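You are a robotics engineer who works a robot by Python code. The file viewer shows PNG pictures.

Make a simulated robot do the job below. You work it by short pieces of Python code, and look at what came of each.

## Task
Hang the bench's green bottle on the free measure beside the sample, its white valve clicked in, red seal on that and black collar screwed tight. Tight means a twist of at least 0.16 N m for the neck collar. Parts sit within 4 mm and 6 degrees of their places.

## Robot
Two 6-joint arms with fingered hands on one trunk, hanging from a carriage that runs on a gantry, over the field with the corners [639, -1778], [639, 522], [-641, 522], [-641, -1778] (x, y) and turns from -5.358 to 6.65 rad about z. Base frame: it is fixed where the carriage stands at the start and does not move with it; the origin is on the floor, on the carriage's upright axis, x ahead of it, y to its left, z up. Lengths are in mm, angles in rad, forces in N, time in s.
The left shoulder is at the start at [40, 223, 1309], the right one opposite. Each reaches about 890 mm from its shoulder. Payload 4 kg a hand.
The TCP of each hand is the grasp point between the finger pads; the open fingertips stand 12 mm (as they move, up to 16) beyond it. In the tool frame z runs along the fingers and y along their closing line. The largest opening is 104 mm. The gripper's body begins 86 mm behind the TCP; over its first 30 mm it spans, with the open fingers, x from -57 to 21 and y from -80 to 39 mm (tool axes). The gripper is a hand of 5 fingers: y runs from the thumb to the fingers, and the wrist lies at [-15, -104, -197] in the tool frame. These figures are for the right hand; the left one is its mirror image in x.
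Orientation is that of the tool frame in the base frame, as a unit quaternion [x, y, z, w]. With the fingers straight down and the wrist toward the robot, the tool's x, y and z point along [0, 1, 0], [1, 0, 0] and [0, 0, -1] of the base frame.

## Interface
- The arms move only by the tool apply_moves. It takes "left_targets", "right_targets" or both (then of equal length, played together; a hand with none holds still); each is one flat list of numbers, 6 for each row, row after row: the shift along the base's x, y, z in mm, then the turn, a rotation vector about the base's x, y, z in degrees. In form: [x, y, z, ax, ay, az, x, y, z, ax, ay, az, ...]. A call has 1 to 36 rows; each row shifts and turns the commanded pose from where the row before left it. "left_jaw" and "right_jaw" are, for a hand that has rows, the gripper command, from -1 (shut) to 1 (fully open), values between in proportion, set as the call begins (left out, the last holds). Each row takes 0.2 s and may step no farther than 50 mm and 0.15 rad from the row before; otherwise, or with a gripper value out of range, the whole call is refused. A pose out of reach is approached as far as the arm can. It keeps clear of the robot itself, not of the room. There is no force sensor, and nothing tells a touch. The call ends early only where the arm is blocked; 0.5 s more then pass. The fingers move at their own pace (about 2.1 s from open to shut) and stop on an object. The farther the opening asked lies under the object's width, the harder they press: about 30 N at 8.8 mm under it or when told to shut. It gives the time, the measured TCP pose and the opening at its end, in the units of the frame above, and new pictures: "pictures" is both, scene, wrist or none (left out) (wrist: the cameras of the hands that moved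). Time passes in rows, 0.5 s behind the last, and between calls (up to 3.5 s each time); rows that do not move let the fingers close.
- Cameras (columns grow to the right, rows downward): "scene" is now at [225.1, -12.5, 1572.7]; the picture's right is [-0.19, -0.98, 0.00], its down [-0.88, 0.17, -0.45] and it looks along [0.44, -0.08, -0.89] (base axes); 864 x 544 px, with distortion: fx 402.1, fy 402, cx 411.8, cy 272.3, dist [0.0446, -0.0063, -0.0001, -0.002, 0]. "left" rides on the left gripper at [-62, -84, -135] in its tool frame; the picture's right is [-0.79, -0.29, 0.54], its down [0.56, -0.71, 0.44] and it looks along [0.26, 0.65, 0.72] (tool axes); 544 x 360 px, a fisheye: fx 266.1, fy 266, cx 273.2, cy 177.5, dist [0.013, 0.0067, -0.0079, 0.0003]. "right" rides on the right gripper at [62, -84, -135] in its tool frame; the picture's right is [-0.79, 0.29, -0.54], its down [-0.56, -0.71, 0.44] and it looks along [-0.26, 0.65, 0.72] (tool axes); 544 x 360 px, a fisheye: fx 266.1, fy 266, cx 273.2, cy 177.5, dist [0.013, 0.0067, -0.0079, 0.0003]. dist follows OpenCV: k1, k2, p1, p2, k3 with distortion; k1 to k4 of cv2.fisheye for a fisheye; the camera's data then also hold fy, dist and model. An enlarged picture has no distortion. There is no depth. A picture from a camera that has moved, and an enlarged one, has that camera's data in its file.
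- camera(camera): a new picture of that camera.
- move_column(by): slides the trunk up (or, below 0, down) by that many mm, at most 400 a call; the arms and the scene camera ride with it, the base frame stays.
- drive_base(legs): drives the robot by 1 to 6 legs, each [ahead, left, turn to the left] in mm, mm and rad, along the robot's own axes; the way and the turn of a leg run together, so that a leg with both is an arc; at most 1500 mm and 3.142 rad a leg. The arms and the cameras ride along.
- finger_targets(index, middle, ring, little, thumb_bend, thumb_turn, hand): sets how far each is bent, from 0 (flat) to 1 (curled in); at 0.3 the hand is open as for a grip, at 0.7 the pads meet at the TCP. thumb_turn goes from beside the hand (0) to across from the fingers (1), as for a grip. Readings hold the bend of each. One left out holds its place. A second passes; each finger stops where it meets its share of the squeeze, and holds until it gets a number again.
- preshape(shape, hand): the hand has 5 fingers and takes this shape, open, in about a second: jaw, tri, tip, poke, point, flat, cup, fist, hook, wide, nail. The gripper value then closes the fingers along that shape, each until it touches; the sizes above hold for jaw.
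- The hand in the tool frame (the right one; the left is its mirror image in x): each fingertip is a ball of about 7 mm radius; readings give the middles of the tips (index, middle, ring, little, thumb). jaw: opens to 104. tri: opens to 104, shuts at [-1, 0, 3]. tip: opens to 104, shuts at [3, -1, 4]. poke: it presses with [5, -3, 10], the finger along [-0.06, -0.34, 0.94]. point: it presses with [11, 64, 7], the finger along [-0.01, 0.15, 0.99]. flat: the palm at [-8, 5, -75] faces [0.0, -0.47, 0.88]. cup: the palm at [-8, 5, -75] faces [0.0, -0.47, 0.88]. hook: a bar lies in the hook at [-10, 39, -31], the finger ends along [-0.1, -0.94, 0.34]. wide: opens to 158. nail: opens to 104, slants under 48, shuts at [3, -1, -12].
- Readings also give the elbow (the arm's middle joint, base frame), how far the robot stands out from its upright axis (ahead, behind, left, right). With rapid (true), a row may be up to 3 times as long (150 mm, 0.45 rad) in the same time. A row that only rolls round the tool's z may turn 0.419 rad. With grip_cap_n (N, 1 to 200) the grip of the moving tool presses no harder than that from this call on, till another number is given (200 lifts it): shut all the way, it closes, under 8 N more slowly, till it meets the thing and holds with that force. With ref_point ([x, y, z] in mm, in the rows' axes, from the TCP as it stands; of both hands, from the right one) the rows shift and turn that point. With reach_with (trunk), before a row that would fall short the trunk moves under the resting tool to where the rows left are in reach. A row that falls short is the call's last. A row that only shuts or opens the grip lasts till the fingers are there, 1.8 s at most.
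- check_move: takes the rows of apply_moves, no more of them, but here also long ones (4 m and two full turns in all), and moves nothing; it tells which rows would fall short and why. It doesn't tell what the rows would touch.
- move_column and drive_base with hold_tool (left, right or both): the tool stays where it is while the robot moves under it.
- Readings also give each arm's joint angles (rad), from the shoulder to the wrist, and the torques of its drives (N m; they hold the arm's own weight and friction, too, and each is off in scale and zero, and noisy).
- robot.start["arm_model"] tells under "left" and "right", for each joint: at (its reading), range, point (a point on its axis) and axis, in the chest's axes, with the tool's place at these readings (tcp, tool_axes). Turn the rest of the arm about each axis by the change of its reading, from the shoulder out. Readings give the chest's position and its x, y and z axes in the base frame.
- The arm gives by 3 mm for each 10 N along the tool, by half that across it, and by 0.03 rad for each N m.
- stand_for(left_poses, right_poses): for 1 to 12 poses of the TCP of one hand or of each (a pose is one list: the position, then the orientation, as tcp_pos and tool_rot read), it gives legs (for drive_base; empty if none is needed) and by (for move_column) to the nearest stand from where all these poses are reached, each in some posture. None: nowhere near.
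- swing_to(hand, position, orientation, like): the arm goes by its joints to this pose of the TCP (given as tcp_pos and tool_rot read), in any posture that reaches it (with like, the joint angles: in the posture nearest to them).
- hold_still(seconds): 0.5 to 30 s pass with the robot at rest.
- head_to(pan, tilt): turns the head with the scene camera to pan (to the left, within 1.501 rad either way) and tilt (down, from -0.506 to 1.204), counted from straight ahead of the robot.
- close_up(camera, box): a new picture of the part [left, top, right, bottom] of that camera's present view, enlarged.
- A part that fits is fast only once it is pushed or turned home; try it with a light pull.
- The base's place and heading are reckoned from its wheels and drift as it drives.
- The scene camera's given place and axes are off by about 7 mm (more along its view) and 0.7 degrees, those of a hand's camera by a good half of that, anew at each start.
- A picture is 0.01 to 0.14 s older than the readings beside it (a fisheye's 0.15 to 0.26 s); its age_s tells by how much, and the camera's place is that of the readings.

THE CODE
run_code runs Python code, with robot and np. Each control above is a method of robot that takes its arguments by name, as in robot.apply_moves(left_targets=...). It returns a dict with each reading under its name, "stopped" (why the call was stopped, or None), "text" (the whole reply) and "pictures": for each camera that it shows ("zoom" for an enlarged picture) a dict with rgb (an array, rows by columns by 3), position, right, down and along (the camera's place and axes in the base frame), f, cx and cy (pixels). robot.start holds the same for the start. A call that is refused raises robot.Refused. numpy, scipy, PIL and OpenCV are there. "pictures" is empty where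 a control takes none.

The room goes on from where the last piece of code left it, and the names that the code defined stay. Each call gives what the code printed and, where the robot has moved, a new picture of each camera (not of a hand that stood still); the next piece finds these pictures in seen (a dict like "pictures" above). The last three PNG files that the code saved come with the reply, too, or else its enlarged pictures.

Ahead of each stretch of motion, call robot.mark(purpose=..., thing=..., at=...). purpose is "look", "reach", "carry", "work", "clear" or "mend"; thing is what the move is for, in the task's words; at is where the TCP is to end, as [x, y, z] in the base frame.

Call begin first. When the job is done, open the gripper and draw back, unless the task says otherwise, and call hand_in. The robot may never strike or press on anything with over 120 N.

Request:
begin()

```text
The code runs in /workdir/runs/start0.
clock: 0.0
left_tcp_pos: [637.8, -43.7, 1325.0]
left_tool_rot: [0.707, 0.707, 0.001, 0.0]
left_opening: 103.6
left_shape: jaw
left_bend: [0.3, 0.3, 0.3, 0.3, 0.3, 0.98]
left_fingertips: [[-11.0, 57.6, 3.3], [10.0, 58.8, 4.2], [30.8, 58.6, -0.7], [54.8, 54.6, -17.9], [-0.5, -59.5, 2.2]]
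left_joint angles: [1.398, -0.396, 0.0, 1.166, 2.834, 1.941, -2.978]
left_joint torques: [20.42, -2.47, -0.86, 4.98, 0.25, -0.77, 0.17]
left_elbow: [361.7, 90.4, 1285.1]
right_tcp_pos: [289.7, -344.4, 1335.9]
right_tool_rot: [0.707, 0.707, 0.0, 0.0]
right_opening: 103.4
right_shape: jaw
right_bend: [0.3, 0.3, 0.3, 0.3, 0.3, 0.98]
right_fingertips: [[11.3, 58.6, 3.0], [-10.9, 59.3, 4.3], [-29.7, 59.1, -0.3], [-54.5, 54.9, -17.7], [-0.2, -58.9, 1.8]]
right_joint angles: [0.857, 1.726, 0.0, 2.19, -1.323, 1.653, -2.527]
right_joint torques: [3.75, 9.37, 0.03, -3.44, 0.12, -0.45, -0.06]
right_elbow: [20.1, -563.7, 1366.9]
trunk travel left (down, up): [-482.0, 318.0]
robot x, y, heading: [-5.9, 0.5, -0.004]
stands out: [713.0, 94.0, 296.0, 637.0]
chest position: [-0.6, -0.6, 1308.7]
chest axes: [[1.0, 0.0, 0.0], [0.0, 1.0, 0.0], [0.0, 0.0, 1.0]]
head pan, tilt: [-0.19, 1.107]
at 0 s; pictures: scene, right, left
```

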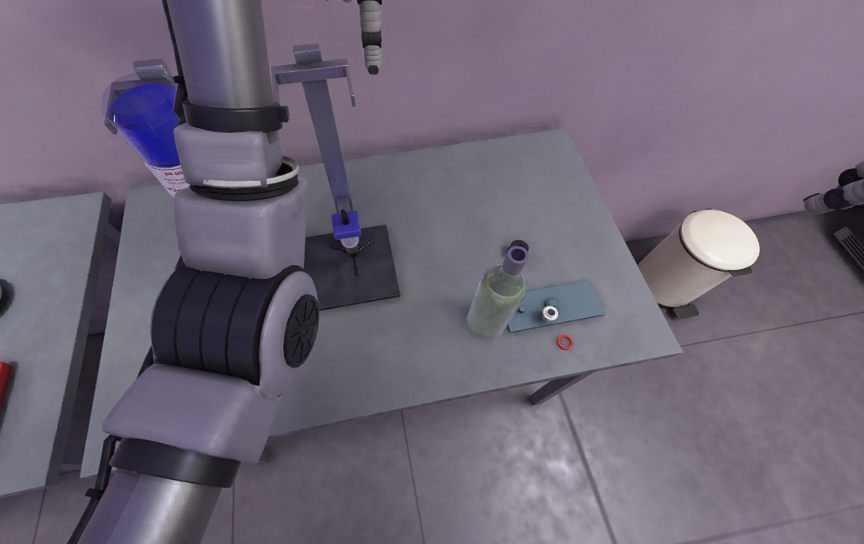

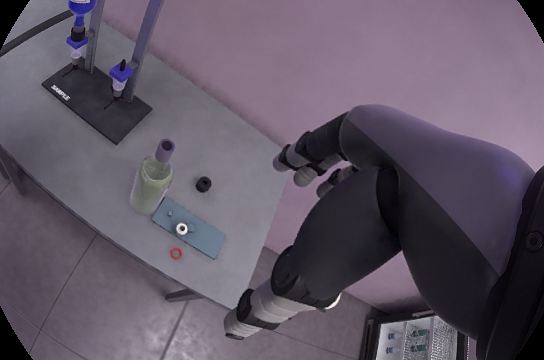

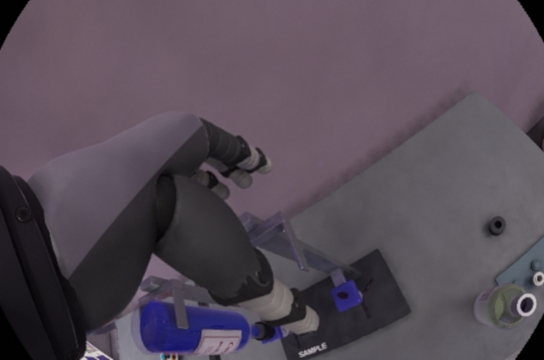

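```python
import json
print({k:(v if k not in('pictures','text') else None) for k,v in robot.start.items()})
for k,p in robot.start['pictures'].items():
    print(k,{a:b for a,b in p.items() if a!='rgb'})
r=robot.close_up(camera='scene',box=[450,220,630,370])
print({a:b for a,b in r['pictures']['zoom'].items() if a!='rgb'})
r2=robot.close_up(camera='right',box=[110,120,250,280])
r3=robot.close_up(camera='right',box=[30,0,190,150])
```

```text
{'stopped': None, 'text': None, 'clock': 0.0, 'left_tcp_pos': [637.8, -43.7, 1325.0], 'left_tool_rot': [0.707, 0.707, 0.001, 0.0], 'left_opening': 103.6, 'left_shape': 'jaw', 'left_bend': [0.3, 0.3, 0.3, 0.3, 0.3, 0.98], 'left_fingertips': [[-11.0, 57.6, 3.3], [10.0, 58.8, 4.2], [30.8, 58.6, -0.7], [54.8, 54.6, -17.9], [-0.5, -59.5, 2.2]], 'left_joint angles': [1.398, -0.396, 0.0, 1.166, 2.834, 1.941, -2.978], 'left_joint torques': [20.42, -2.47, -0.86, 4.98, 0.25, -0.77, 0.17], 'left_elbow': [361.7, 90.4, 1285.1], 'right_tcp_pos': [289.7, -344.4, 1335.9], 'right_tool_rot': [0.707, 0.707, 0.0, 0.0], 'right_opening': 103.4, 'right_shape': 'jaw', 'right_bend': [0.3, 0.3, 0.3, 0.3, 0.3, 0.98], 'right_fingertips': [[11.3, 58.6, 3.0], [-10.9, 59.3, 4.3], [-29.7, 59.1, -0.3], [-54.5, 54.9, -17.7], [-0.2, -58.9, 1.8]], 'right_joint angles': [0.857, 1.726, 0.0, 2.19, -1.323, 1.653, -2.527], 'right_joint torques': [3.75, 9.37, 0.03, -3.44, 0.12, -0.45, -0.06], 'right_elbow': [20.1, -563.7, 1366.9], 'trunk travel left (down, up)': [-482.0, 318.0], 'robot x, y, heading': [-5.9, 0.5, -0.004], 'stands out': [713.0, 94.0, 296.0, 637.0], 'chest position': [-0.6, -0.6, 1308.7], 'chest axes': [[1.0, 0.0, 0.0], [0.0, 1.0, 0.0], [0.0, 0.0, 1.0]], 'head pan, tilt': [-0.19, 1.107], 'pictures': None, 'arm_model': {'left': {'at': [1.39783, -0.39654, 0.0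, 1.16518, 2.83407, 1.94098, -2.97736], 'range': [[-1.15192, 2.96706], [-0.40143, 2.56563], [0.0, 0.0], [0.03491, 2.51327], [-2.86234, 2.86234], [-2.00713, 2.00713], [-3.00197, 3.00197]], 'point': [[40.0, 152.4, 0.0], [40.0, 223.0, 0.0], [133.8, 183.1, -16.4], [357.9, 90.1, -24.8], [432.2, 64.3, 42.3], [532.5, -29.5, 213.1], [565.6, -29.5, 169.1]], 'axis': [[0.0, -1.0, 0.0], [0.1722, 0.0, 0.9851], [0.0, 0.0, 0.0], [-0.3805, -0.9224, 0.0665], [-0.5167, 0.1524, -0.8425], [0.1305, 0.9865, 0.0984], [-0.6018, 0.0, 0.7986]], 'slides': [False, False, False, False, False, False, False], 'tcp': [637.0, -44.5, 15.8], 'tool_axes': [[-0.0001, 1.0, 0.0], [1.0, 0.0001, 0.0], [0.0, 0.0, -1.0]]}, 'right': {'at': [0.85626, 1.72613, 0.0, 2.19091, -1.32348, 1.65265, -2.52759], 'range': [[-1.15192, 2.96706], [-0.40143, 2.56563], [0.0, 0.0], [0.03491, 2.51327], [-2.86234, 2.86234], [-2.00713, 2.00713], [-3.00197, 3.00197]], 'point': [[40.0, -152.3, 0.0], [40.0, -223.0, 0.0], [27.9, -325.0, 10.5], [19.6, -563.0, 57.8], [87.7, -530.6, 128.5], [185.2, -358.8, 223.5], [218.3, -358.8, 179.6]], 'axis': [[0.0, -1.0, 0.0], [-0.6553, 0.0, -0.7553], [0.0, 0.0, 0.0], [-0.7463, 0.1546, 0.6474], [0.6012, 0.5741, 0.5558], [-0.4598, 0.8174, -0.347], [0.6022, -0.0002, -0.7983]], 'slides': [False, False, False, False, False, False, False], 'tcp': [289.8, -343.9, 26.3], 'tool_axes': [[0.0001, 1.0, -0.0001], [1.0, -0.0001, 0.0005], [0.0005, -0.0001, -1.0]]}}}
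scene {'position': array([ 225.1,  -12.5, 1572.7]), 'right': array([-0.1897, -0.9818,  0.    ]), 'down': array([-0.8779,  0.1696, -0.4478]), 'along': array([ 0.4396, -0.0849, -0.8942]), 'f': 402.1, 'cx': 411.8, 'cy': 272.3, 'fy': 402.0, 'dist': array([ 0.0446, -0.0063, -0.0001, -0.002 ,  0.    ]), 'model': 'radial', 'age_s': 0.124}
right {'position': array([ 205.1, -283.8, 1472.3]), 'right': array([ 0.2881, -0.7883,  0.5436]), 'down': array([-0.7054, -0.5586, -0.4363]), 'along': array([ 0.6476, -0.2577, -0.7171]), 'f': 266.1, 'cx': 273.2, 'cy': 177.5, 'fy': 266.0, 'dist': array([ 0.013 ,  0.0067, -0.0079,  0.0003]), 'model': 'fisheye', 'age_s': 0.232}
left {'position': array([ 555. , -106.5, 1460.2]), 'right': array([-0.2881, -0.7891, -0.5424]), 'down': array([-0.7074,  0.5573, -0.4349]), 'along': array([ 0.6455,  0.2584, -0.7187]), 'f': 266.1, 'cx': 273.2, 'cy': 177.5, 'fy': 266.0, 'dist': array([ 0.013 ,  0.0067, -0.0079,  0.0003]), 'model': 'fisheye', 'age_s': 0.225}
{'position': array([ 225.1,  -12.5, 1572.7]), 'right': array([-0.1897, -0.9818,  0.    ]), 'down': array([-0.8779,  0.1696, -0.4478]), 'along': array([ 0.4396, -0.0849, -0.8942]), 'f': 1460.4, 'cx': -30.1, 'cy': 189.7, 'age_s': 0.124}
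at 0 s; pictures: 002_zoom.png, 003_zoom.png, 004_zoom.png
```

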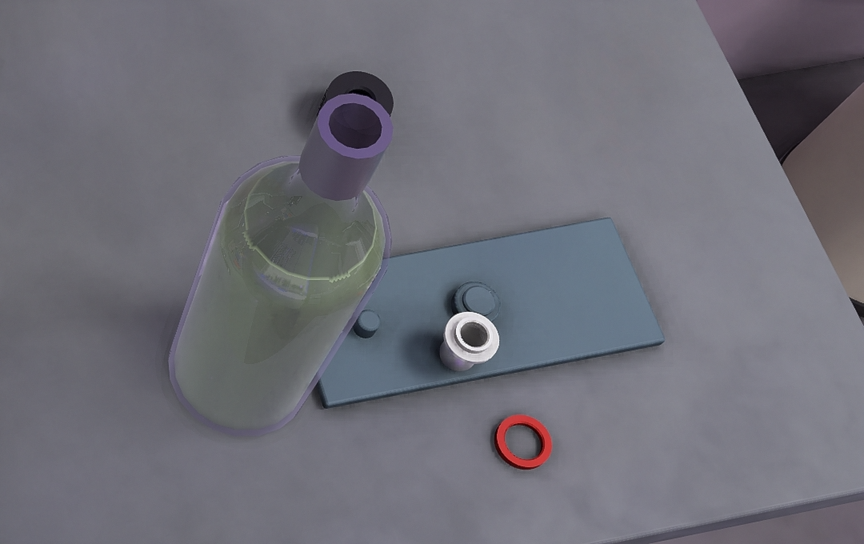

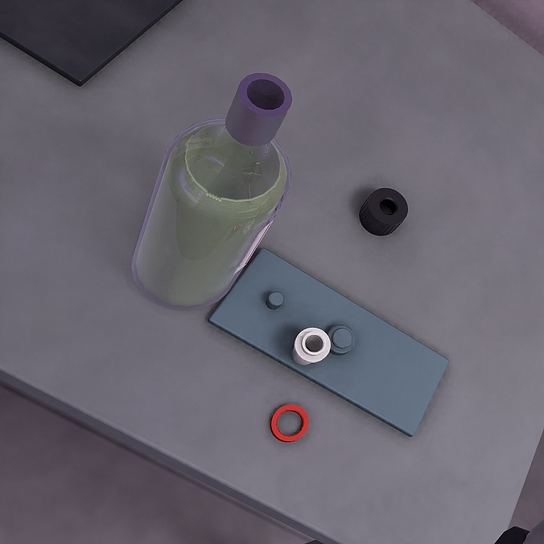

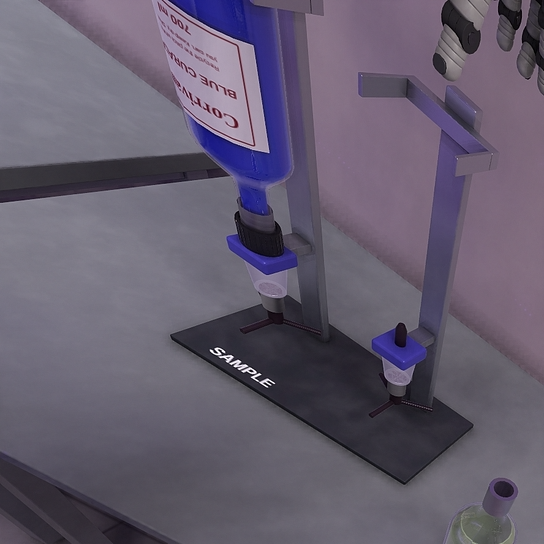

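```python
import cv2
from PIL import Image
Z={}
def zoom(name,cam,box,save=True):
    r=robot.close_up(camera=cam,box=box); p=r['pictures']['zoom']; Z[name]=p
    return p
zoom('s_valve','scene',[515,290,595,355])
zoom('r_valve','right',[160,205,215,265])
zoom('r_sample','right',[55,15,105,85])
```

```text
at 0 s; pictures: 005_zoom.png, 006_zoom.png, 007_zoom.png
```

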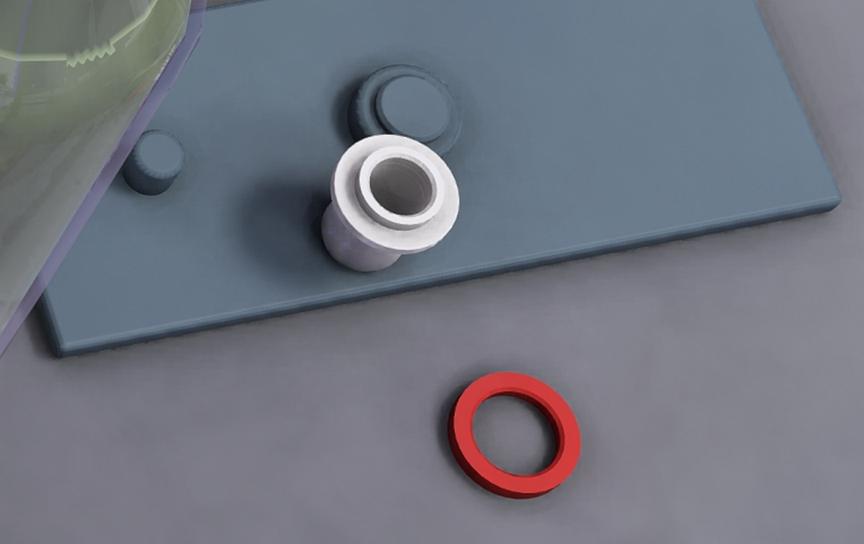

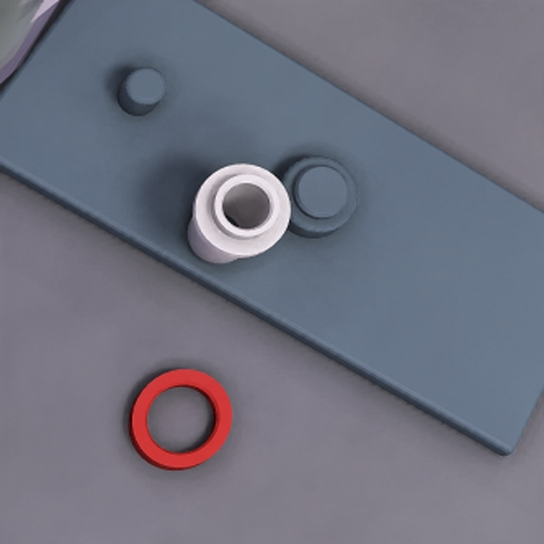

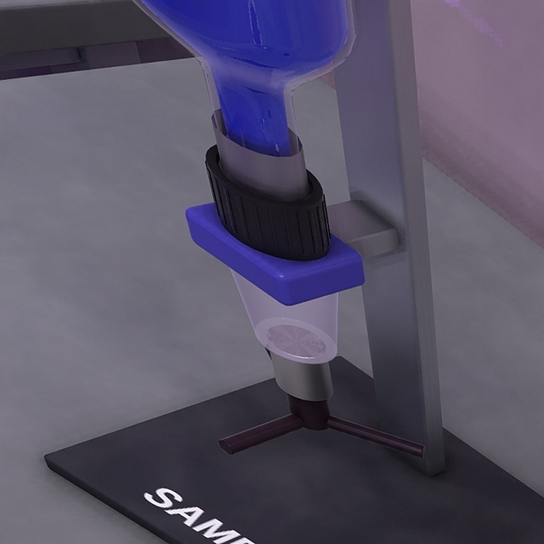

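```python
zoom('s_meas','scene',[260,30,420,310])
zoom('r_meas','right',[100,50,150,110])
zoom('l_meas','left',[230,200,400,360])
```

```text
at 0 s; pictures: 008_zoom.png, 009_zoom.png, 010_zoom.png
```

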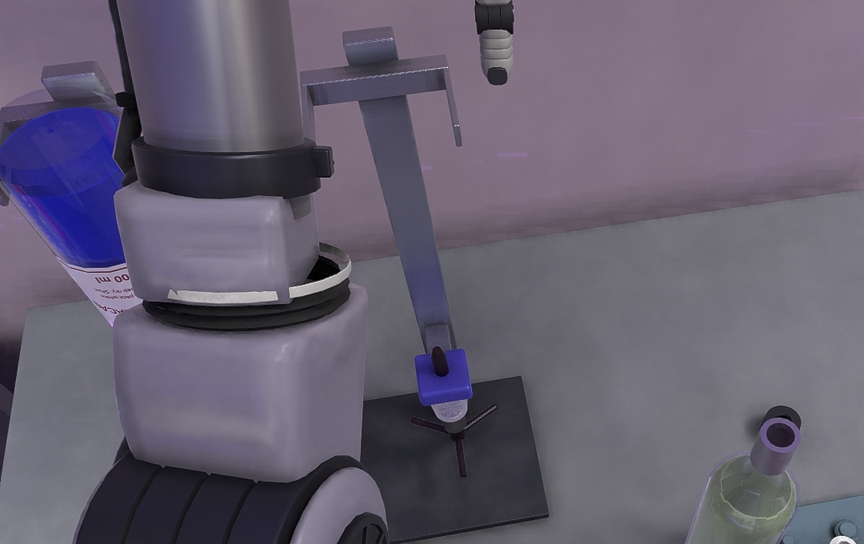

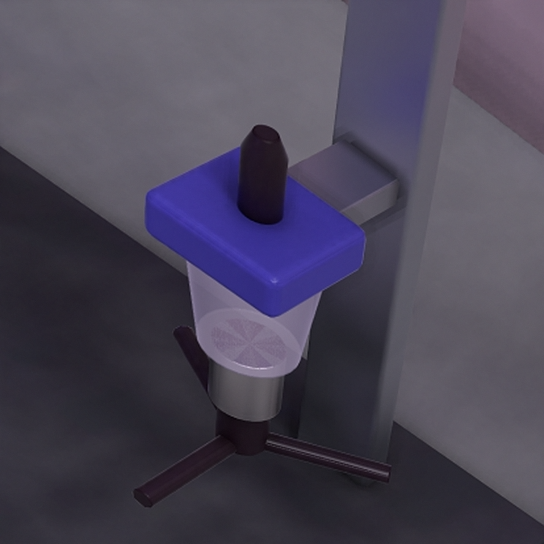

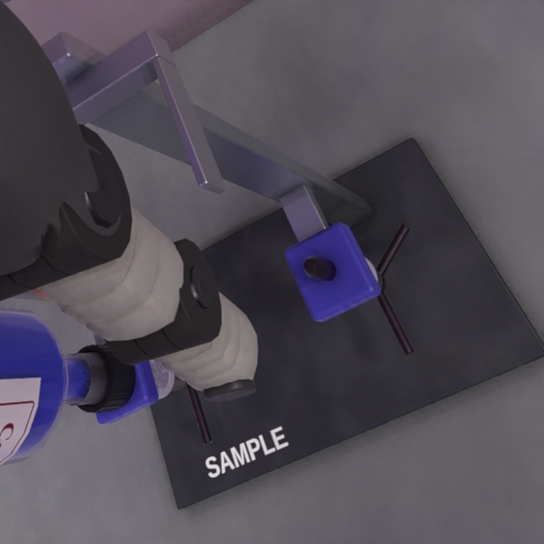

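```python
zoom('s_neck','scene',[485,230,555,285])
zoom('r_neck','right',[145,130,225,200])
zoom('l_neck','left',[464,205,544,335])
def ray(p,u,v):
    if 'model' in p and p.get('dist') is not None:
        K=np.array([[p['f'],0,p['cx']],[0,p.get('fy',p['f']),p['cy']],[0,0,1.]])
        pt=np.array([[[u,v]]],float)
        if p['model']=='fisheye': n=cv2.fisheye.undistortPoints(pt,K,np.array(p['dist'],float))[0,0]
        else: n=cv2.undistortPoints(pt,K,np.array(p['dist'],float))[0,0]
    else: n=np.array([(u-p['cx'])/p['f'],(v-p['cy'])/p['f']])
    d=n[0]*np.array(p['right'])+n[1]*np.array(p['down'])+np.array(p['along'])
    return np.array(p['position'],float),d/np.linalg.norm(d)
def proj(p,X):
    X=np.atleast_2d(np.array(X,float))-np.array(p['position'])
    c=np.stack([X@p['right'],X@p['down'],X@p['along']],1)
    if 'model' in p and p.get('dist') is not None:
        K=np.array([[p['f'],0,p['cx']],[0,p.get('fy',p['f']),p['cy']],[0,0,1.]])
        if p['model']=='fisheye': return cv2.fisheye.projectPoints(c[None],np.zeros(3),np.zeros(3),K,np.array(p['dist'],float))[0][0]
        return cv2.projectPoints(c,np.zeros(3),np.zeros(3),K,np.array(p['dist'],float))[0][:,0]
    return np.stack([p['cx']+p['f']*c[:,0]/c[:,2],p['cy']+p['f']*c[:,1]/c[:,2]],1)
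def tri(*obs):
    A=np.zeros((3,3));b=np.zeros(3);rs=[]
    for p,u,v in obs:
        o,d=ray(p,u,v);M=np.eye(3)-np.outer(d,d);A+=M;b+=M@o;rs.append((o,M))
    X=np.linalg.solve(A,b)
    return X.round(1),[round(float(np.linalg.norm(M@(X-o))),1) for o,M in rs]
def onz(p,u,v,z):
    o,d=ray(p,u,v);return o+d*(z-o[2])/d[2]
for k,p in Z.items(): print(k,p['rgb'].shape,{a:b for a,b in p.items() if a!='rgb'})
```

```text
s_valve (544, 864, 3) {'position': array([ 225.1,  -12.5, 1572.7]), 'right': array([-0.1897, -0.9818,  0.    ]), 'down': array([-0.8779,  0.1696, -0.4478]), 'along': array([ 0.4396, -0.0849, -0.8942]), 'f': 3370.6, 'cx': -762.6, 'cy': -147.3, 'age_s': 0.124}
r_valve (544, 544, 3) {'position': array([ 205.1, -283.8, 1472.3]), 'right': array([ 0.2881, -0.7883,  0.5436]), 'down': array([-0.7054, -0.5586, -0.4363]), 'along': array([ 0.6476, -0.2577, -0.7171]), 'f': 2029.3, 'cx': 974.1, 'cy': -203.1, 'age_s': 0.232}
r_sample (544, 544, 3) {'position': array([ 205.1, -283.8, 1472.3]), 'right': array([ 0.2881, -0.7883,  0.5436]), 'down': array([-0.7054, -0.5586, -0.4363]), 'along': array([ 0.6476, -0.2577, -0.7171]), 'f': 1022.0, 'cx': 1313.9, 'cy': 972.3, 'age_s': 0.232}
s_meas (544, 864, 3) {'position': array([ 225.1,  -12.5, 1572.7]), 'right': array([-0.1897, -0.9818,  0.    ]), 'down': array([-0.8779,  0.1696, -0.4478]), 'along': array([ 0.4396, -0.0849, -0.8942]), 'f': 791.1, 'cx': 571.7, 'cy': 469.7, 'age_s': 0.124}
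r_meas (544, 544, 3) {'position': array([ 205.1, -283.8, 1472.3]), 'right': array([ 0.2881, -0.7883,  0.5436]), 'down': array([-0.7054, -0.5586, -0.4363]), 'along': array([ 0.6476, -0.2577, -0.7171]), 'f': 1632.3, 'cx': 1365.3, 'cy': 998.7, 'age_s': 0.232}
l_meas (544, 544, 3) {'position': array([ 555. , -106.5, 1460.2]), 'right': array([-0.2881, -0.7891, -0.5424]), 'down': array([-0.7074,  0.5573, -0.4349]), 'along': array([ 0.6455,  0.2584, -0.7187]), 'f': 668.1, 'cx': 129.5, 'cy': -55.0, 'age_s': 0.225}
s_neck (544, 864, 3) {'position': array([ 225.1,  -12.5, 1572.7]), 'right': array([-0.1897, -0.9818,  0.    ]), 'down': array([-0.8779,  0.1696, -0.4478]), 'along': array([ 0.4396, -0.0849, -0.8942]), 'f': 3981.1, 'cx': -636.9, 'cy': 418.1, 'age_s': 0.124}
r_neck (544, 544, 3) {'position': array([ 205.1, -283.8, 1472.3]), 'right': array([ 0.2881, -0.7883,  0.5436]), 'down': array([-0.7054, -0.5586, -0.4363]), 'along': array([ 0.6476, -0.2577, -0.7171]), 'f': 1581.9, 'cx': 833.4, 'cy': 353.5, 'age_s': 0.232}
l_neck (544, 544, 3) {'position': array([ 555. , -106.5, 1460.2]), 'right': array([-0.2881, -0.7891, -0.5424]), 'down': array([-0.7074,  0.5573, -0.4349]), 'along': array([ 0.6455,  0.2584, -0.7187]), 'f': 269.4, 'cx': -33.9, 'cy': -33.9, 'age_s': 0.225}
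at 0 s; pictures: 011_zoom.png, 012_zoom.png, 013_zoom.png
```

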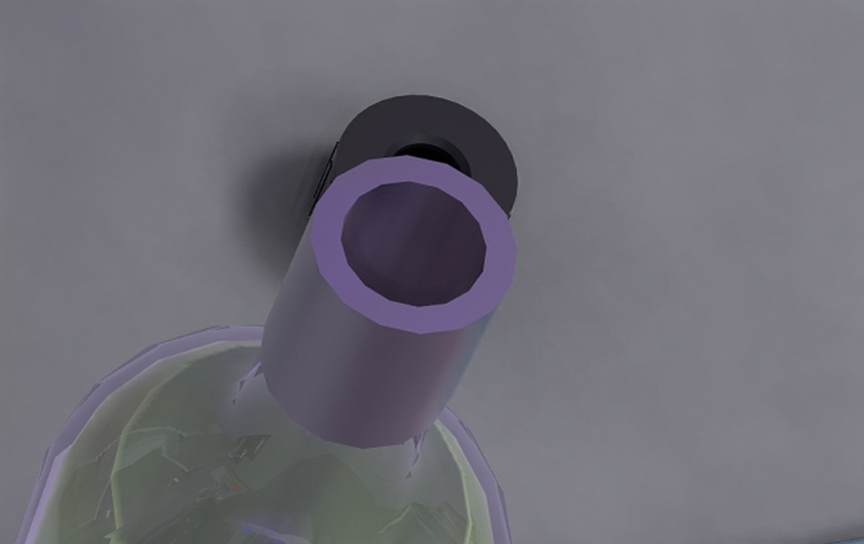

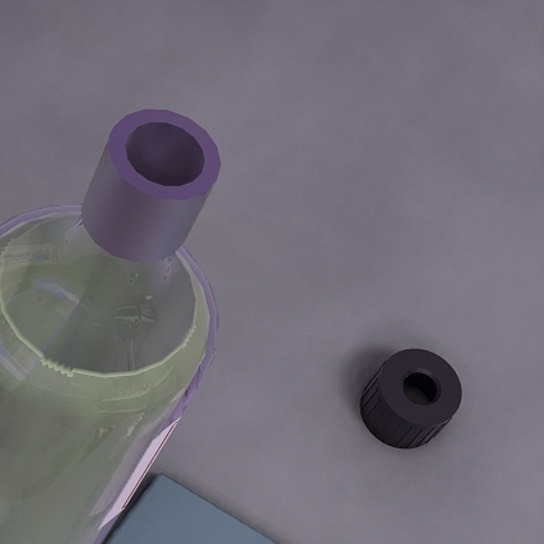

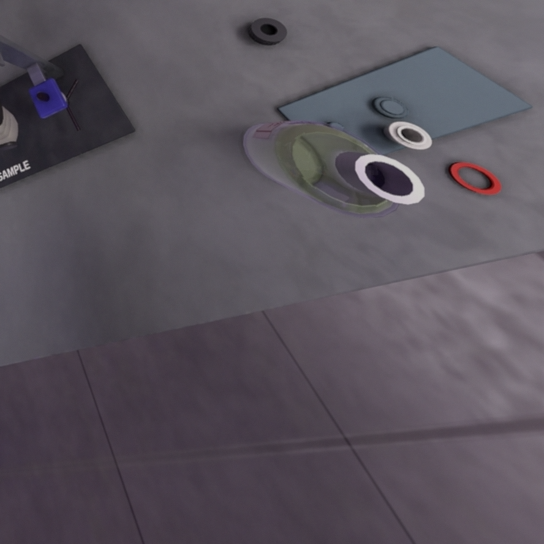

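```python
print('mouth',tri((Z['s_neck'],414,244),(Z['r_neck'],165,154),(Z['l_neck'],390,178.5)))
print('mouth sr',tri((Z['s_neck'],414,244),(Z['r_neck'],165,154)))
print('collar',tri((Z['s_neck'],427,169),(Z['r_neck'],421,387),(Z['l_neck'],268,30)))
print('valve',tri((Z['s_valve'],401,186),(Z['r_valve'],246,205),(Z['l_neck'],411,135)))
print('valve sr',tri((Z['s_valve'],401,186),(Z['r_valve'],246,205)))
print('seal',tri((Z['s_valve'],517,432),(Z['r_valve'],183,416),(Z['l_neck'],476,178)))
print('seal sr',tri((Z['s_valve'],517,432),(Z['r_valve'],183,416)))
print('spike',tri((Z['s_meas'],438,350),(Z['r_meas'],264,133),(Z['l_meas'],311,265)))
print('base corner',tri((Z['s_meas'],548,515),(Z['l_neck'],135,130)))
print('base corner far',tri((Z['s_meas'],521,377),(Z['l_meas'],413,138)))
print('mat corner',tri((Z['s_valve'],838,200),(Z['r_valve'],508,450),(Z['l_neck'],533,106)))
print('fork R tip',tri((Z['s_meas'],457,126),(Z['l_meas'],207,184)))
print('fork R back',tri((Z['s_meas'],445,56),(Z['l_meas'],150,31)))
```

```text
mouth (array([ 478.9, -217.7, 1066.6]), [5.7, 4.8, 1.1])
mouth sr (array([ 476.4, -217. , 1070.1]), [5.1, 5.1])
collar (array([ 625. , -331.6,  807.3]), [7.0, 6.2, 0.8])
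valve (array([ 461.5, -340.5,  821.4]), [6.2, 5.2, 1.6])
valve sr (array([ 459.2, -338.6,  826.3]), [5.6, 5.6])
seal (array([ 406.8, -362.1,  785.6]), [6.1, 5.0, 2.0])
seal sr (array([ 405.4, -360.1,  789.3]), [5.5, 5.5])
spike (array([ 649.6,   25.5, 1005.5]), [7.8, 6.1, 2.1])
base corner (array([573.1, -52.6, 762.5]), [0.3, 0.3])
base corner far (array([763.5, -52.1, 756.3]), [1.1, 1.1])
mat corner (array([ 448.1, -463.2,  785.3]), [6.4, 4.6, 3.1])
fork R tip (array([ 641.7,  -18.8, 1230.8]), [2.0, 2.0])
fork R back (array([ 712.8,  -19.2, 1228.4]), [2.5, 2.5])
at 0 s; pictures: none, as the robot has not moved
```

```python
from scipy.spatial.transform import Rotation as Rot
from scipy.optimize import least_squares
np.set_printoptions(suppress=True,precision=3,linewidth=160)
AM=robot.start['arm_model']
JI=[0,1,3,4,5,6]
def fk(h,q,chest=(-0.6,-0.6,1308.7),full=False):
    m=AM[h];R=np.eye(3);t=np.zeros(3);pts=[]
    for i in range(7):
        p=np.array(m['point'][i]);pts.append(R@p+t+chest)
        if i==2: continue
        a=np.array(m['axis'][i]);Ri=Rot.from_rotvec(a/np.linalg.norm(a)*(q[i]-m['at'][i])).as_matrix()
        t=t+R@(p-Ri@p);R=R@Ri
    P=R@np.array(m['tcp'])+t+chest;RT=R@np.array(m['tool_axes']).T
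    return (P,RT,np.array(pts)) if full else (P,RT)
def ik(h,P,R,q0,chest=(-0.6,-0.6,1308.7),lim=True):
    rg=np.array(AM[h]['range'])[JI]
    def f(x):
        q=np.zeros(7);q[JI]=x;p,r=fk(h,q,chest)
        return np.r_[p-P,200*Rot.from_matrix(r@R.T).as_rotvec()]
    x0=np.array(q0,float)[JI]
    if lim: s=least_squares(f,np.clip(x0,rg[:,0]+1e-4,rg[:,1]-1e-4),bounds=(rg[:,0],rg[:,1]),max_nfev=60)
    else: s=least_squares(f,x0,max_nfev=60)
    q=np.zeros(7);q[JI]=s.x
    return q,np.linalg.norm(s.fun)
def allik(h,P,R,chest=(-0.6,-0.6,1308.7),n=24):
    rg=np.array(AM[h]['range']);out=[];rs=np.random.RandomState(0)
    for _ in range(n):
        q,e=ik(h,P,R,rs.uniform(rg[:,0],rg[:,1]+1e-9),chest)
        if e<1 and not any(np.abs(q-o).max()<0.05 for o in out): out.append(q)
    return out
def side(hdg,xup,pitch=0):
    a=np.radians(hdg);z=np.array([np.cos(a),np.sin(a),0]);x=np.array([0,0,1. if xup else -1.]);y=np.cross(z,x)
    return np.stack([x,y,z],1)
def down(hdg):
    a=np.radians(hdg);y=np.array([np.cos(a),np.sin(a),0]);z=np.array([0,0,-1.]);return np.stack([np.cross(y,z),y,z],1)
import time;t0=time.time()
for xup in (False,True):
  for hd in (-120,-90,-60,-30,0):
    R=side(hd,xup);P=np.array([478,-217,910.])+R[:,2]*15
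    for q in allik('left',P,R,n=10):
        pts=fk('left',q,full=True)[2]
        print('grasp xup',xup,hd,q.round(2),'elbow',pts[3].round(),'wrist',pts[5].round())
print(time.time()-t0)
for xup in (True,False):
  for hd in (-30,0,30):
    R=side(hd,xup);P=np.array([650,25,1140.])+R[:,2]*15
    for q in allik('left',P,R,n=10):
        pts=fk('left',q,full=True)[2]
        print('hang xup',xup,hd,q.round(2),'elbow',pts[3].round(),'wrist',pts[5].round())
```

```text
grasp xup True -60 [ 0.45 -0.38  0.    0.6  -1.85  1.37 -0.48] elbow [ 205.   96. 1033.] wrist [477.  -7. 925.]
11.141227960586548
hang xup True -30 [ 0.59 -0.02  0.    1.26 -1.7   1.18  0.3 ] elbow [ 256.  216. 1040.] wrist [ 544.  207. 1155.]
hang xup True -30 [ 0.56 -0.09  0.    1.69  1.22 -1.27 -2.43] elbow [ 246.  190. 1034.] wrist [ 544.  207. 1155.]
hang xup True 0 [ 0.39 -0.17  0.    1.6  -2.24  0.76  0.63] elbow [ 196.  163. 1006.] wrist [ 468.  130. 1155.]
at 0 s; pictures: none, as the robot has not moved
```

```python
def _rod(a,t):
    x,y,z=a;c=np.cos(t);s=np.sin(t);C=1-c
    return np.array([[c+x*x*C,x*y*C-z*s,x*z*C+y*s],[y*x*C+z*s,c+y*y*C,y*z*C-x*s],[z*x*C-y*s,z*y*C+x*s,c+z*z*C]])
_M={h:(np.array(AM[h]['point'])[JI],np.array([np.array(a)/np.linalg.norm(a) for a in np.array(AM[h]['axis'])[JI]]),np.array(AM[h]['at'])[JI],np.array(AM[h]['tcp']),Rot.from_matrix(np.array(AM[h]['tool_axes']).T).as_matrix(),np.array(AM[h]['range'])[JI]) for h in AM}
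def fk6(h,x):
    pp,aa,at,tcp,TA,rg=_M[h];R=np.eye(3);t=np.zeros(3);P=np.zeros((6,3));A=np.zeros((6,3))
    for i in range(6):
        P[i]=R@pp[i]+t;A[i]=R@aa[i];Ri=_rod(aa[i],x[i]-at[i]);R=R@Ri;t=P[i]-R@pp[i]
    return R@tcp+t,R@TA,P,A
def rv(R):
    v=np.array([R[2,1]-R[1,2],R[0,2]-R[2,0],R[1,0]-R[0,1]])/2;s=np.linalg.norm(v);c=(np.trace(R)-1)/2
    if s<1e-9: return v if c>0 else np.array([np.pi,0,0])
    return v/s*np.arctan2(s,c)
def ik6(h,P,R,x0,it=30):
    x=np.array(x0,float)
    for _ in range(it):
        p,r,PP,A=fk6(h,x);e=np.r_[P-p,200*rv(R@r.T)]
        n=np.linalg.norm(e)
        if n<0.05: break
        J=np.vstack([np.cross(A,p-PP).T,200*A.T])
        d=np.linalg.solve(J.T@J+(20+2*n)*np.eye(6),J.T@e);m=np.abs(d).max()
        x+=d*min(1,0.6/m)
    return x,n
def margin(h,x):
    rg=_M[h][5];return float(np.minimum(x-rg[:,0],rg[:,1]-x).min())
def sols(h,P,R,n=14):
    rg=_M[h][5];rs=np.random.RandomState(1);out=[]
    for _ in range(n):
        x,e=ik6(h,P,R,rs.uniform(rg[:,0],rg[:,1]),40)
        if e>0.5: continue
        x=(x+np.pi)%(2*np.pi)-np.pi
        if margin(h,x)>0 and not any(np.abs(x-o).max()<0.05 for o in out): out.append(x)
    return out
def toch(ch,P,R):
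    Rc=_rod((0,0,1),ch[3] if len(ch)>3 else 0);return Rc.T@(np.array(P,float)-np.array(ch[:3])),Rc.T@R
t0=time.time()
for ch in [(0,-150,1310),(0,-150,1200),(0,-300,1200),(0,-250,1310),(0,-150,1100)]:
    print(ch)
    for hd in (-90,-70,-50,-30,-10):
        R=side(hd,False);P=np.array([478,-217,950.])+R[:,2]*15
        for x in sols('left',*toch(ch,P,R)): print('  grasp',hd,x.round(2),round(margin('left',x),2),'elb',(fk6('left',x)[2][2]+ch[:3]).round())
    for hd in (-15,0,15,30):
        R=side(hd,True);P=np.array([650,25,1105.])+R[:,2]*15
        for x in sols('left',*toch(ch,P,R)): print('  hang',hd,x.round(2),round(margin('left',x),2),'elb',(fk6('left',x)[2][2]+ch[:3]).round())
print(time.time()-t0)
```

```text
(0, -150, 1310)
  grasp -90 [-0.01 -0.27  1.33 -1.65  0.88  2.83] 0.13 elb [ 66. -19. 978.]
  grasp -90 [-0.04 -0.36  1.75  1.13 -0.99  0.15] 0.04 elb [ 56. -49. 987.]
  hang -15 [ 0.4   0.24  1.79  1.38 -0.99 -2.39] 0.61 elb [ 197.  156. 1014.]
  hang -15 [ 0.43  0.25  1.35 -1.49  0.98  0.27] 0.65 elb [ 207.  159. 1020.]
  hang 0 [ 0.31  0.06  1.92  0.94 -0.87 -2.22] 0.46 elb [175.  94. 993.]
  hang 0 [ 0.34  0.2   1.53 -1.73  0.71  0.46] 0.61 elb [ 181.  143. 1002.]
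  hang 15 [ 0.29  0.14  1.66 -2.18  0.52  0.83] 0.54 elb [166. 121. 992.]
  hang 15 [ 0.28 -0.17  1.94  0.49 -0.77 -2.11] 0.23 elb [161.  15. 992.]
  hang 30 [ 0.27 -0.38  1.86  0.03 -0.58 -1.96] 0.02 elb [ 154.  -55. 1010.]
(0, -150, 1200)
  hang -15 [ 0.55  0.25  1.92  1.24 -1.1  -2.1 ] 0.6 elb [240. 159. 932.]
  hang -15 [ 0.58  0.31  1.49 -1.62  1.03  0.61] 0.71 elb [246. 178. 943.]
  hang 0 [ 0.51  0.28  1.68 -1.96  0.84  0.89] 0.68 elb [228. 169. 926.]
  hang 0 [ 0.49  0.04  2.03  0.78 -1.07 -1.96] 0.45 elb [228.  88. 911.]
  hang 15 [ 0.47  0.21  1.84 -2.44  0.79  1.25] 0.42 elb [221. 145. 914.]
  hang 15 [ 0.46 -0.21  2.05  0.33 -1.03 -1.94] 0.19 elb [218.   0. 913.]
(0, -300, 1200)
  grasp -90 [ 0.01  0.15  1.71 -1.53  0.91 -2.96] 0.04 elb [ 72. -26. 860.]
  grasp -90 [-0.03  0.09  2.12  1.28 -0.98  0.65] 0.39 elb [ 61. -45. 857.]
  grasp -70 [-0.15  0.04  1.88 -1.78  0.58 -2.85] 0.15 elb [ 18. -64. 856.]
  grasp -70 [-0.17 -0.22  2.25  0.84 -0.86  0.68] 0.18 elb [  12. -151.  864.]
  grasp -50 [-0.27 -0.17  1.99 -2.16  0.33 -2.69] 0.23 elb [ -23. -134.  865.]
  hang -15 [ 0.56  0.71  1.68  1.82 -0.99 -2.34] 0.66 elb [205. 148. 996.]
  hang -15 [ 0.61  0.6   1.26 -1.23  1.12  0.38] 0.88 elb [227. 117. 984.]
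  hang -15 [-0.95  2.52  1.25 -1.75 -1.24  2.43] 0.05 elb [ 285.  124. 1338.]
  hang -15 [-0.9   2.45  1.69  1.48  1.17 -1.14] 0.11 elb [ 268.  142. 1340.]
  hang 0 [-0.86  2.48  1.48 -1.51 -1.01  2.16] 0.09 elb [ 264.  135. 1355.]
  hang 0 [ 0.49  0.62  1.48 -1.41  0.8   0.6 ] 1.02 elb [197. 124. 967.]
  hang 0 [ 0.44  0.64  1.91  1.34 -0.78 -1.99] 0.61 elb [186. 127. 963.]
  hang 0 [-0.82  2.53  1.9   1.92  1.07 -1.43] 0.04 elb [ 266.  121. 1371.]
  hang 15 [-0.82  2.48  1.67 -1.1  -0.93  1.79] 0.09 elb [ 259.  136. 1362.]
  hang 15 [ 0.43  0.63  1.66 -1.87  0.59  1.04] 0.86 elb [184. 126. 961.]
  hang 15 [ 0.41  0.42  2.01  0.75 -0.81 -1.7 ] 0.5 elb [193.  64. 924.]
  hang 30 [-0.84  2.55  1.83 -0.63 -1.04  1.48] 0.01 elb [ 273.  114. 1369.]
  hang 30 [ 0.43  0.16  2.01  0.25 -0.87 -1.58] 0.5 elb [210. -21. 905.]
  hang 30 [ 0.44  0.59  1.84 -2.56  0.66  1.65] 0.31 elb [190. 115. 955.]
(0, -250, 1310)
  grasp -90 [-0.02 -0.04  1.39 -1.46  0.93  2.89] 0.11 elb [ 64. -41. 966.]
  grasp -90 [-0.05 -0.06  1.82  1.37 -0.95  0.24] 0.35 elb [ 53. -46. 965.]
  grasp -70 [-0.18 -0.19  1.53 -1.44  0.6   2.75] 0.21 elb [  9. -93. 972.]
  grasp -70 [-0.21 -0.26  1.94  1.13 -0.69  0.24] 0.14 elb [   0. -116.  978.]
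  hang -15 [ 0.41  0.53  1.65  1.75 -0.96 -2.54] 0.46 elb [ 187.  148. 1051.]
  hang -15 [ 0.46  0.44  1.22 -1.25  1.06  0.15] 0.85 elb [ 204.  121. 1044.]
  hang 0 [ 0.3   0.42  1.85  1.29 -0.74 -2.24] 0.66 elb [ 162.  113. 1019.]
  hang 0 [ 0.34  0.42  1.43 -1.4   0.73  0.31] 0.83 elb [ 173.  114. 1024.]
  hang 15 [ 0.28  0.39  1.57 -1.78  0.47  0.66] 0.79 elb [ 157.  103. 1012.]
  hang 15 [ 0.26  0.2   1.93  0.73 -0.67 -1.97] 0.58 elb [156.  41. 992.]
  hang 30 [ 0.27  0.36  1.75 -2.63  0.44  1.46] 0.23 elb [ 155.   95. 1008.]
  hang 30 [ 0.26 -0.03  1.9   0.2  -0.6  -1.77] 0.37 elb [159. -39. 986.]
(0, -150, 1100)
  grasp -90 [ 0.1  -0.34  1.91 -2.17  1.09 -2.67] 0.06 elb [103. -42. 780.]
  hang -15 [ 0.78  0.34  1.52 -1.71  1.11  0.85] 0.74 elb [291. 187. 892.]
  hang -15 [ 0.75  0.25  1.94  1.17 -1.22 -1.89] 0.58 elb [290. 157. 877.]
  hang 0 [ 0.73  0.32  1.72 -2.07  1.    1.14] 0.72 elb [281. 180. 876.]
  hang 0 [ 0.71  0.03  2.05  0.71 -1.26 -1.8 ] 0.44 elb [287.  85. 859.]
  hang 15 [ 0.71  0.23  1.88 -2.52  1.03  1.41] 0.35 elb [281. 151. 865.]
  hang 15 [ 0.7  -0.23  2.06  0.25 -1.25 -1.83] 0.18 elb [279.  -4. 863.]
2.7038462162017822
at 0 s; pictures: none, as the robot has not moved
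```

```python
def track(h,ch,poses,x0):
    out=[];x=np.array(x0,float)
    for P,R in poses:
        x,e=ik6(h,*toch(ch,P,R),x);out.append((x.copy(),e,margin(h,x)))
    return out
xr0=np.array(robot.start['right_joint angles'])[JI];xl0=np.array(robot.start['left_joint angles'])[JI]
for ch in [(0,-280,1200),(0,-280,1260),(-60,-280,1200),(0,-350,1200)]:
    print(ch)
    for nm,P in dict(mouth=(478,-217,1075),valve=(461,-340,812),collar=(625,-331,795)).items():
        for hd in (-90,-60,-30,0,30,60,90,120,150,180,210):
            ss=sols('right',*toch(ch,P,down(hd)),n=8)
            print('  ',nm,hd,[ (x.round(1).tolist(),round(margin('right',x),2)) for x in ss])
    break
```

```text
(0, -280, 1200)
   mouth -90 []
   mouth -60 []
   mouth -30 []
   mouth 0 []
   mouth 30 []
   mouth 60 []
   mouth 90 []
   mouth 120 []
   mouth 150 []
   mouth 180 []
   mouth 210 []
   valve -90 []
   valve -60 []
   valve -30 []
   valve 0 []
   valve 30 []
   valve 60 [([0.2, -0.0, 1.8, -2.6, 1.7, 2.2], 0.23)]
   valve 90 [([0.4, -0.0, 1.6, -2.5, 1.9, 1.8], 0.14)]
   valve 120 []
   valve 150 []
   valve 180 []
   valve 210 []
   collar -90 []
   collar -60 []
   collar -30 [([0.5, -0.4, 1.4, 2.5, 1.4, -2.6], 0.04)]
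   collar 0 []
   collar 30 [([0.5, -0.4, 1.3, -0.1, -1.3, -0.4], 0.02)]
   collar 60 [([0.7, -0.0, 1.0, -2.6, 1.4, 2.1], 0.25), ([0.7, -0.3, 1.2, 0.3, -1.5, -0.9], 0.14)]
   collar 90 [([0.9, -0.0, 0.5, -2.5, 1.5, 1.5], 0.35), ([0.9, -0.2, 0.8, 0.5, -1.6, -1.4], 0.2)]
   collar 120 []
   collar 150 []
   collar 180 []
   collar 210 []
at 0 s; pictures: none, as the robot has not moved
```

```python
def ranges(h,ch,P,hds,Rf=down,mm=0.05,n=6):
    # continuous heading ranges
    res=[];seen_=[]
    for i0 in range(0,len(hds),3):
        for x in sols(h,*toch(ch,P,Rf(hds[i0])),n=n):
            if margin(h,x)<mm or any(i==i0 and np.abs(x-y).max()<0.1 for i,y in seen_): continue
            lo=hi=i0;xs={i0:x}
            for sg in (1,-1):
                y=x;i=i0
                while 0<=i+sg<len(hds):
                    y2,e=ik6(h,*toch(ch,P,Rf(hds[i+sg])),y,15)
                    if e>0.5 or margin(h,y2)<mm or np.abs(y2-y).max()>0.9: break
                    i+=sg;y=y2;seen_.append((i,y));xs[i]=y
                if sg>0: hi=i
                else: lo=i
            res.append((hds[lo],hds[hi],xs[(lo+hi)//2].round(1).tolist()))
    return res
hds=list(range(-150,240,15))
t0=time.time()
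for ch in [(0,0,1310),(0,-150,1310),(0,-150,1450),(0,-280,1310),(0,-280,1450),(-100,-280,1380),(100,-280,1380)]:
    print(ch,ranges('right',ch,(478,-217,1075),hds))
print(time.time()-t0)
```

```text
(0, 0, 1310) [(45, 75, [0.5, 0.5, 1.8, -2.1, 1.8, 2.5])]
(0, -150, 1310) []
(0, -150, 1450) [(45, 90, [0.3, -0.0, 1.8, -2.6, 1.7, 2.3])]
(0, -280, 1310) []
(0, -280, 1450) []
(-100, -280, 1380) [(75, 120, [0.8, -0.3, 1.0, -2.7, 1.7, 1.8])]
(100, -280, 1380) []
2.0380210876464844
at 0 s; pictures: none, as the robot has not moved
```

```python
t0=time.time()
hds=list(range(-180,271,15))
MAP={}
for dz in (-150,-300,-450):
    for dx in (300,400,500,600):
        row=[]
        for dy in (-500,-400,-300,-200,-100,0):
            rr=ranges('right',(0,0,0),(dx,dy,dz),hds,n=3)
            MAP[dx,dy,dz]=rr
            b=max(rr,key=lambda r:r[1]-r[0]) if rr else None
            row.append('%4d..%4d'%(b[0],b[1]) if b else '    -     ')
        print(dz,dx,' | '.join(row))
print(time.time()-t0)
```

```text
-150 300  135.. 135 |     -      |     -      |     -      |     -      |     -     
-150 400   75.. 270 |   75..  90 |   45..  90 |     -      |     -      |     -     
-150 500  -75..  30 |  -45..  15 |    0..  15 |     -      |     -      |     -     
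-150 600  -75..  45 |  -45..  45 |   30..  60 |  -30..   0 |   45..  60 |   60..  90
-300 300  135.. 135 |  120.. 135 |   90.. 105 |   60..  90 |     -      |     -     
-300 400   75.. 270 |   60.. 165 |  -75.. -15 |   45..  90 |   30..  60 |     -     
-300 500  -75..  75 |  -75..  75 |  -75..  75 |    0..  45 |   45..  75 |     -     
-300 600 -120..  60 | -105..  75 |  -90..  75 |  -30..  75 |   45.. 105 |   60.. 120
-450 300 -105.. -45 |  -90..   0 | -105.. 105 |   30.. 105 |   45.. 105 |   75..  90
-450 400 -105.. 105 | -105.. 105 | -105..  90 |    0..  90 |   45.. 105 |   75.. 105
-450 500 -165..  90 | -120..  90 | -105..  90 |  -15..  90 |   45.. 120 |   60.. 135
-450 600 -105..  45 | -120..  75 | -120..  90 | -105.. 105 |   15.. 105 |   60..  90
15.876494407653809
at 0 s; pictures: none, as the robot has not moved
```

```python
t0=time.time()
hds2=list(range(-180,61,10))
for xup in (False,True):
  print('xup',xup)
  for dz in (-275,-425,-575):
    for dx in (300,400,500,600):
        row=[]
        for dy in (-300,-200,-100,0,100):
            rr=ranges('left',(0,0,0),(dx,dy,dz),hds2,Rf=lambda a:side(a,xup),n=3)
            b=max(rr,key=lambda r:r[1]-r[0]) if rr else None
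            row.append('%4d..%4d'%(b[0],b[1]) if b else '    -     ')
        print(dz,dx,' | '.join(row))
print(time.time()-t0)
```

```text
xup False
-275 300     -      |     -      |     -      | -140..-100 | -150..-100
-275 400     -      |     -      | -150..-130 | -150.. -90 | -140.. -60
-275 500     -      |     -      | -150..-110 | -150.. -80 | -140.. -60
-275 600     -      | -120..-120 | -120..-100 | -120.. -70 | -120.. -50
-425 300     -      |     -      | -170..-100 | -150.. -70 | -140.. -50
-425 400     -      |     -      | -150..-100 | -150.. -60 | -140.. -50
-425 500     -      |     -      | -120.. -80 | -120.. -60 | -120.. -50
-425 600     -      |     -      |  -90.. -70 | -100.. -50 |  -90.. -40
-575 300     -      | -110.. -90 | -120.. -50 | -130.. -50 | -110.. -30
-575 400     -      |     -      | -100.. -60 | -100.. -50 |  -90.. -30
-575 500     -      |     -      |     -      |  -60.. -50 |  -60.. -20
-575 600     -      |     -      |     -      |     -      |     -     
xup True
-275 300     -      |     -      |     -      |  -70.. -20 |  -70..   0
-275 400     -      |     -      |  -70.. -50 |  -70.. -20 |  -70..  10
-275 500     -      |     -      |  -80.. -40 |  -70.. -10 |  -60..  20
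-275 600     -      |  -60.. -60 |  -70.. -30 |  -70..   0 |  -60..  30
-425 300     -      |     -      |  -80.. -40 |  -70.. -10 |  -70..  10
-425 400     -      |     -      |  -80.. -40 |  -70.. -10 |  -70..  10
-425 500     -      |  -60.. -50 |  -70.. -30 |  -70..   0 |  -60..  10
-425 600     -      |     -      |  -40.. -20 |  -40..   0 |     -     
-575 300     -      |  -60.. -50 |  -80.. -10 |  -80..  20 |  -70..  20
-575 400     -      |     -      |  -50..   0 |  -60..  20 |  -50..  20
-575 500     -      |     -      |  -20..   0 |  -30..  20 |  -30..  20
-575 600     -      |     -      |     -      |     -      |     -     
30.36815881729126
at 0 s; pictures: none, as the robot has not moved
```

```python
t0=time.time()
for dz in (-575,-525):
  for dx,dy in ((350,-150),(400,-120),(450,-100)):
    for hd in (-100,-80,-60):
        for x in sols('left',np.array([dx,dy,dz]),side(hd,False),n=10):
            print('G',dz,dx,dy,hd,x.round(2),'sum',round(x[3]+x[5],2),'m',round(margin('left',x),2))
for dz in (-350,-450,-550):
  for dx,dy in ((400,100),(550,100),(400,300),(550,300)):
    for hd in (-40,-20,0,20):
        for x in sols('left',np.array([dx,dy,dz]),side(hd,True),n=10):
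            if x[3]+x[5]>2.5: print('H',dz,dx,dy,hd,x.round(2),'sum',round(x[3]+x[5],2),'m',round(margin('left',x),2))
for k in [(500,-200,-450),(400,-200,-450),(500,-100,-450),(400,-100,-450),(600,-200,-450),(500,-300,-450)]: print(k,MAP[k])
print(time.time()-t0)
```

```text
G -575 350 -150 -100 [ 0.12 -0.24  0.73  1.76 -1.05 -0.82] sum 0.93 m 0.16
G -575 350 -150 -80 [ 0.01 -0.39  0.4  -0.83  1.01  1.59] sum 0.76 m 0.01
G -575 350 -150 -80 [-0.06 -0.28  0.86  2.07 -0.87 -1.08] sum 0.99 m 0.12
G -575 350 -150 -60 [-0.06 -0.33  0.61  2.64 -0.95 -1.62] sum 1.03 m 0.08
G -575 400 -120 -80 [ 0.17 -0.33  0.26 -0.78  1.04  1.62] sum 0.84 m 0.07
G -575 400 -120 -80 [ 0.07 -0.22  0.76  2.11 -0.87 -1.04] sum 1.07 m 0.18
G -575 400 -120 -60 [ 0.03 -0.27  0.6   2.65 -0.89 -1.54] sum 1.11 m 0.13
G -575 450 -100 -60 [ 0.26 -0.23  0.28  2.74 -0.99 -1.57] sum 1.16 m 0.12
G -525 350 -150 -100 [-0.03 -0.31  0.72 -1.38  1.05  2.13] sum 0.76 m 0.09
G -525 350 -150 -100 [-0.08 -0.31  1.2   1.51 -1.04 -0.51] sum 1.0 m 0.09
G -525 350 -150 -80 [-0.25 -0.37  1.29  1.75 -0.79 -0.76] sum 0.99 m 0.03
G -525 400 -120 -100 [ 0.12 -0.25  0.58 -1.31  1.07  2.15] sum 0.83 m 0.15
G -525 400 -120 -100 [ 0.06 -0.23  1.08  1.58 -1.04 -0.49] sum 1.09 m 0.17
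G -525 400 -120 -80 [-0.08 -0.37  0.79 -1.05  0.86  1.92] sum 0.87 m 0.03
G -525 400 -120 -80 [-0.13 -0.29  1.23  1.77 -0.77 -0.68] sum 1.09 m 0.11
G -525 400 -120 -60 [-0.22 -0.35  1.16  2.33 -0.64 -1.25] sum 1.08 m 0.05
G -525 450 -100 -100 [ 0.33 -0.21  0.3  -1.22  1.11  2.07] sum 0.85 m 0.19
G -525 450 -100 -100 [ 0.24 -0.17  0.87  1.68 -1.05 -0.54] sum 1.14 m 0.23
G -525 450 -100 -80 [ 0.07 -0.32  0.66 -0.99  0.86  1.93] sum 0.95 m 0.08
G -525 450 -100 -80 [ 0.01 -0.24  1.11  1.83 -0.75 -0.66] sum 1.17 m 0.17
G -525 450 -100 -60 [-0.09 -0.3   1.08  2.36 -0.6  -1.21] sum 1.15 m 0.11
H -350 400 300 -40 [-0.22  0.95  1.65  2.56 -1.29  2.96] sum 5.52 m 0.05
H -450 400 100 20 [-0.57 -0.28  1.98  1.71 -0.44  2.73] sum 4.44 m 0.13
H -450 400 300 -40 [-0.08  0.69  1.31  2.3  -1.52  2.86] sum 5.16 m 0.14
H -450 400 300 -20 [-0.32  0.73  1.54  2.52 -1.05  2.74] sum 5.26 m 0.26
H -450 400 300 0 [-0.48  0.69  1.7   2.75 -0.66  2.51] sum 5.26 m 0.11
H -450 550 300 -20 [ 0.18  0.52  1.14  2.17 -1.22  2.93] sum 5.1 m 0.07
H -450 550 300 0 [-0.04  0.49  1.45  2.22 -0.71  2.93] sum 5.15 m 0.07
H -450 550 300 20 [-0.13  0.35  1.64  2.17 -0.28  2.88] sum 5.05 m 0.12
H -550 400 100 -40 [-0.03  0.19  1.23  1.83 -1.42  2.77] sum 4.6 m 0.23
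H -550 400 100 -20 [-0.22  0.14  1.43  1.93 -1.06  2.72] sum 4.65 m 0.28
H -550 400 100 0 [-0.34  0.03  1.51  2.08 -0.75  2.52] sum 4.6 m 0.43
H -550 400 100 20 [-0.38 -0.09  1.44  2.51 -0.58  2.03] sum 4.54 m 0.31
H -550 550 100 -20 [ 0.26  0.1   0.87  1.91 -1.12  2.66] sum 4.56 m 0.35
H -550 550 100 0 [ 0.08  0.02  1.12  2.04 -0.74  2.56] sum 4.6 m 0.42
H -550 550 100 20 [ 0.04 -0.08  1.07  2.53 -0.52  2.04] sum 4.57 m 0.33
H -550 400 300 -40 [ 0.46  0.47  0.22  1.86 -1.87  2.34] sum 4.2 m 0.13
H -550 400 300 -40 [ 0.31  0.48  0.5   1.97 -1.81  2.48] sum 4.45 m 0.19
H -550 400 300 -20 [-0.09  0.52  1.04  2.33 -1.34  2.58] sum 4.91 m 0.42
H -550 400 300 0 [-0.28  0.47  1.26  2.58 -0.95  2.43] sum 5.01 m 0.29
H -550 550 300 0 [ 0.2   0.37  0.81  2.34 -1.03  2.53] sum 4.87 m 0.47
H -550 550 300 20 [ 0.05  0.29  1.03  2.64 -0.65  2.29] sum 4.93 m 0.23
(500, -200, -450) [(-90, -45, [0.2, -0.2, 1.8, 2.3, 1.7, -2.1]), (-15, 90, [0.1, -0.1, 1.9, 0.3, -1.4, -0.5]), (15, 120, [0.3, 0.3, 1.5, -2.3, 1.4, 2.1])]
(400, -200, -450) [(0, 90, [-0.1, 0.0, 2.2, 0.5, -1.6, -0.7]), (30, 105, [-0.0, 0.4, 1.8, -2.2, 1.4, 2.2])]
(500, -100, -450) [(45, 120, [0.3, 0.1, 1.4, -2.4, 1.6, 1.9]), (45, 90, [0.3, -0.2, 1.7, 0.3, -1.6, -1.0])]
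(400, -100, -450) [(45, 105, [0.1, 0.1, 1.8, -2.4, 1.6, 2.0])]
(600, -200, -450) [(-105, 105, [0.4, -0.2, 1.5, -0.2, -1.2, 0.0]), (-120, -45, [0.7, -0.2, 1.1, 2.4, 1.8, -1.6]), (15, 90, [0.5, 0.2, 1.2, -2.4, 1.3, 2.2]), (255, 270, [0.8, -0.3, 0.5, -0.7, -1.7, 2.1])]
(500, -300, -450) [(-105, 90, [0.1, 0.0, 1.8, -0.2, -1.3, 0.3]), (15, 105, [0.3, 0.5, 1.3, -2.0, 1.4, 1.9]), (255, 270, [0.4, -0.2, 1.3, -0.8, -1.9, 1.7])]
5.194610834121704
at 0 s; pictures: none, as the robot has not moved
```

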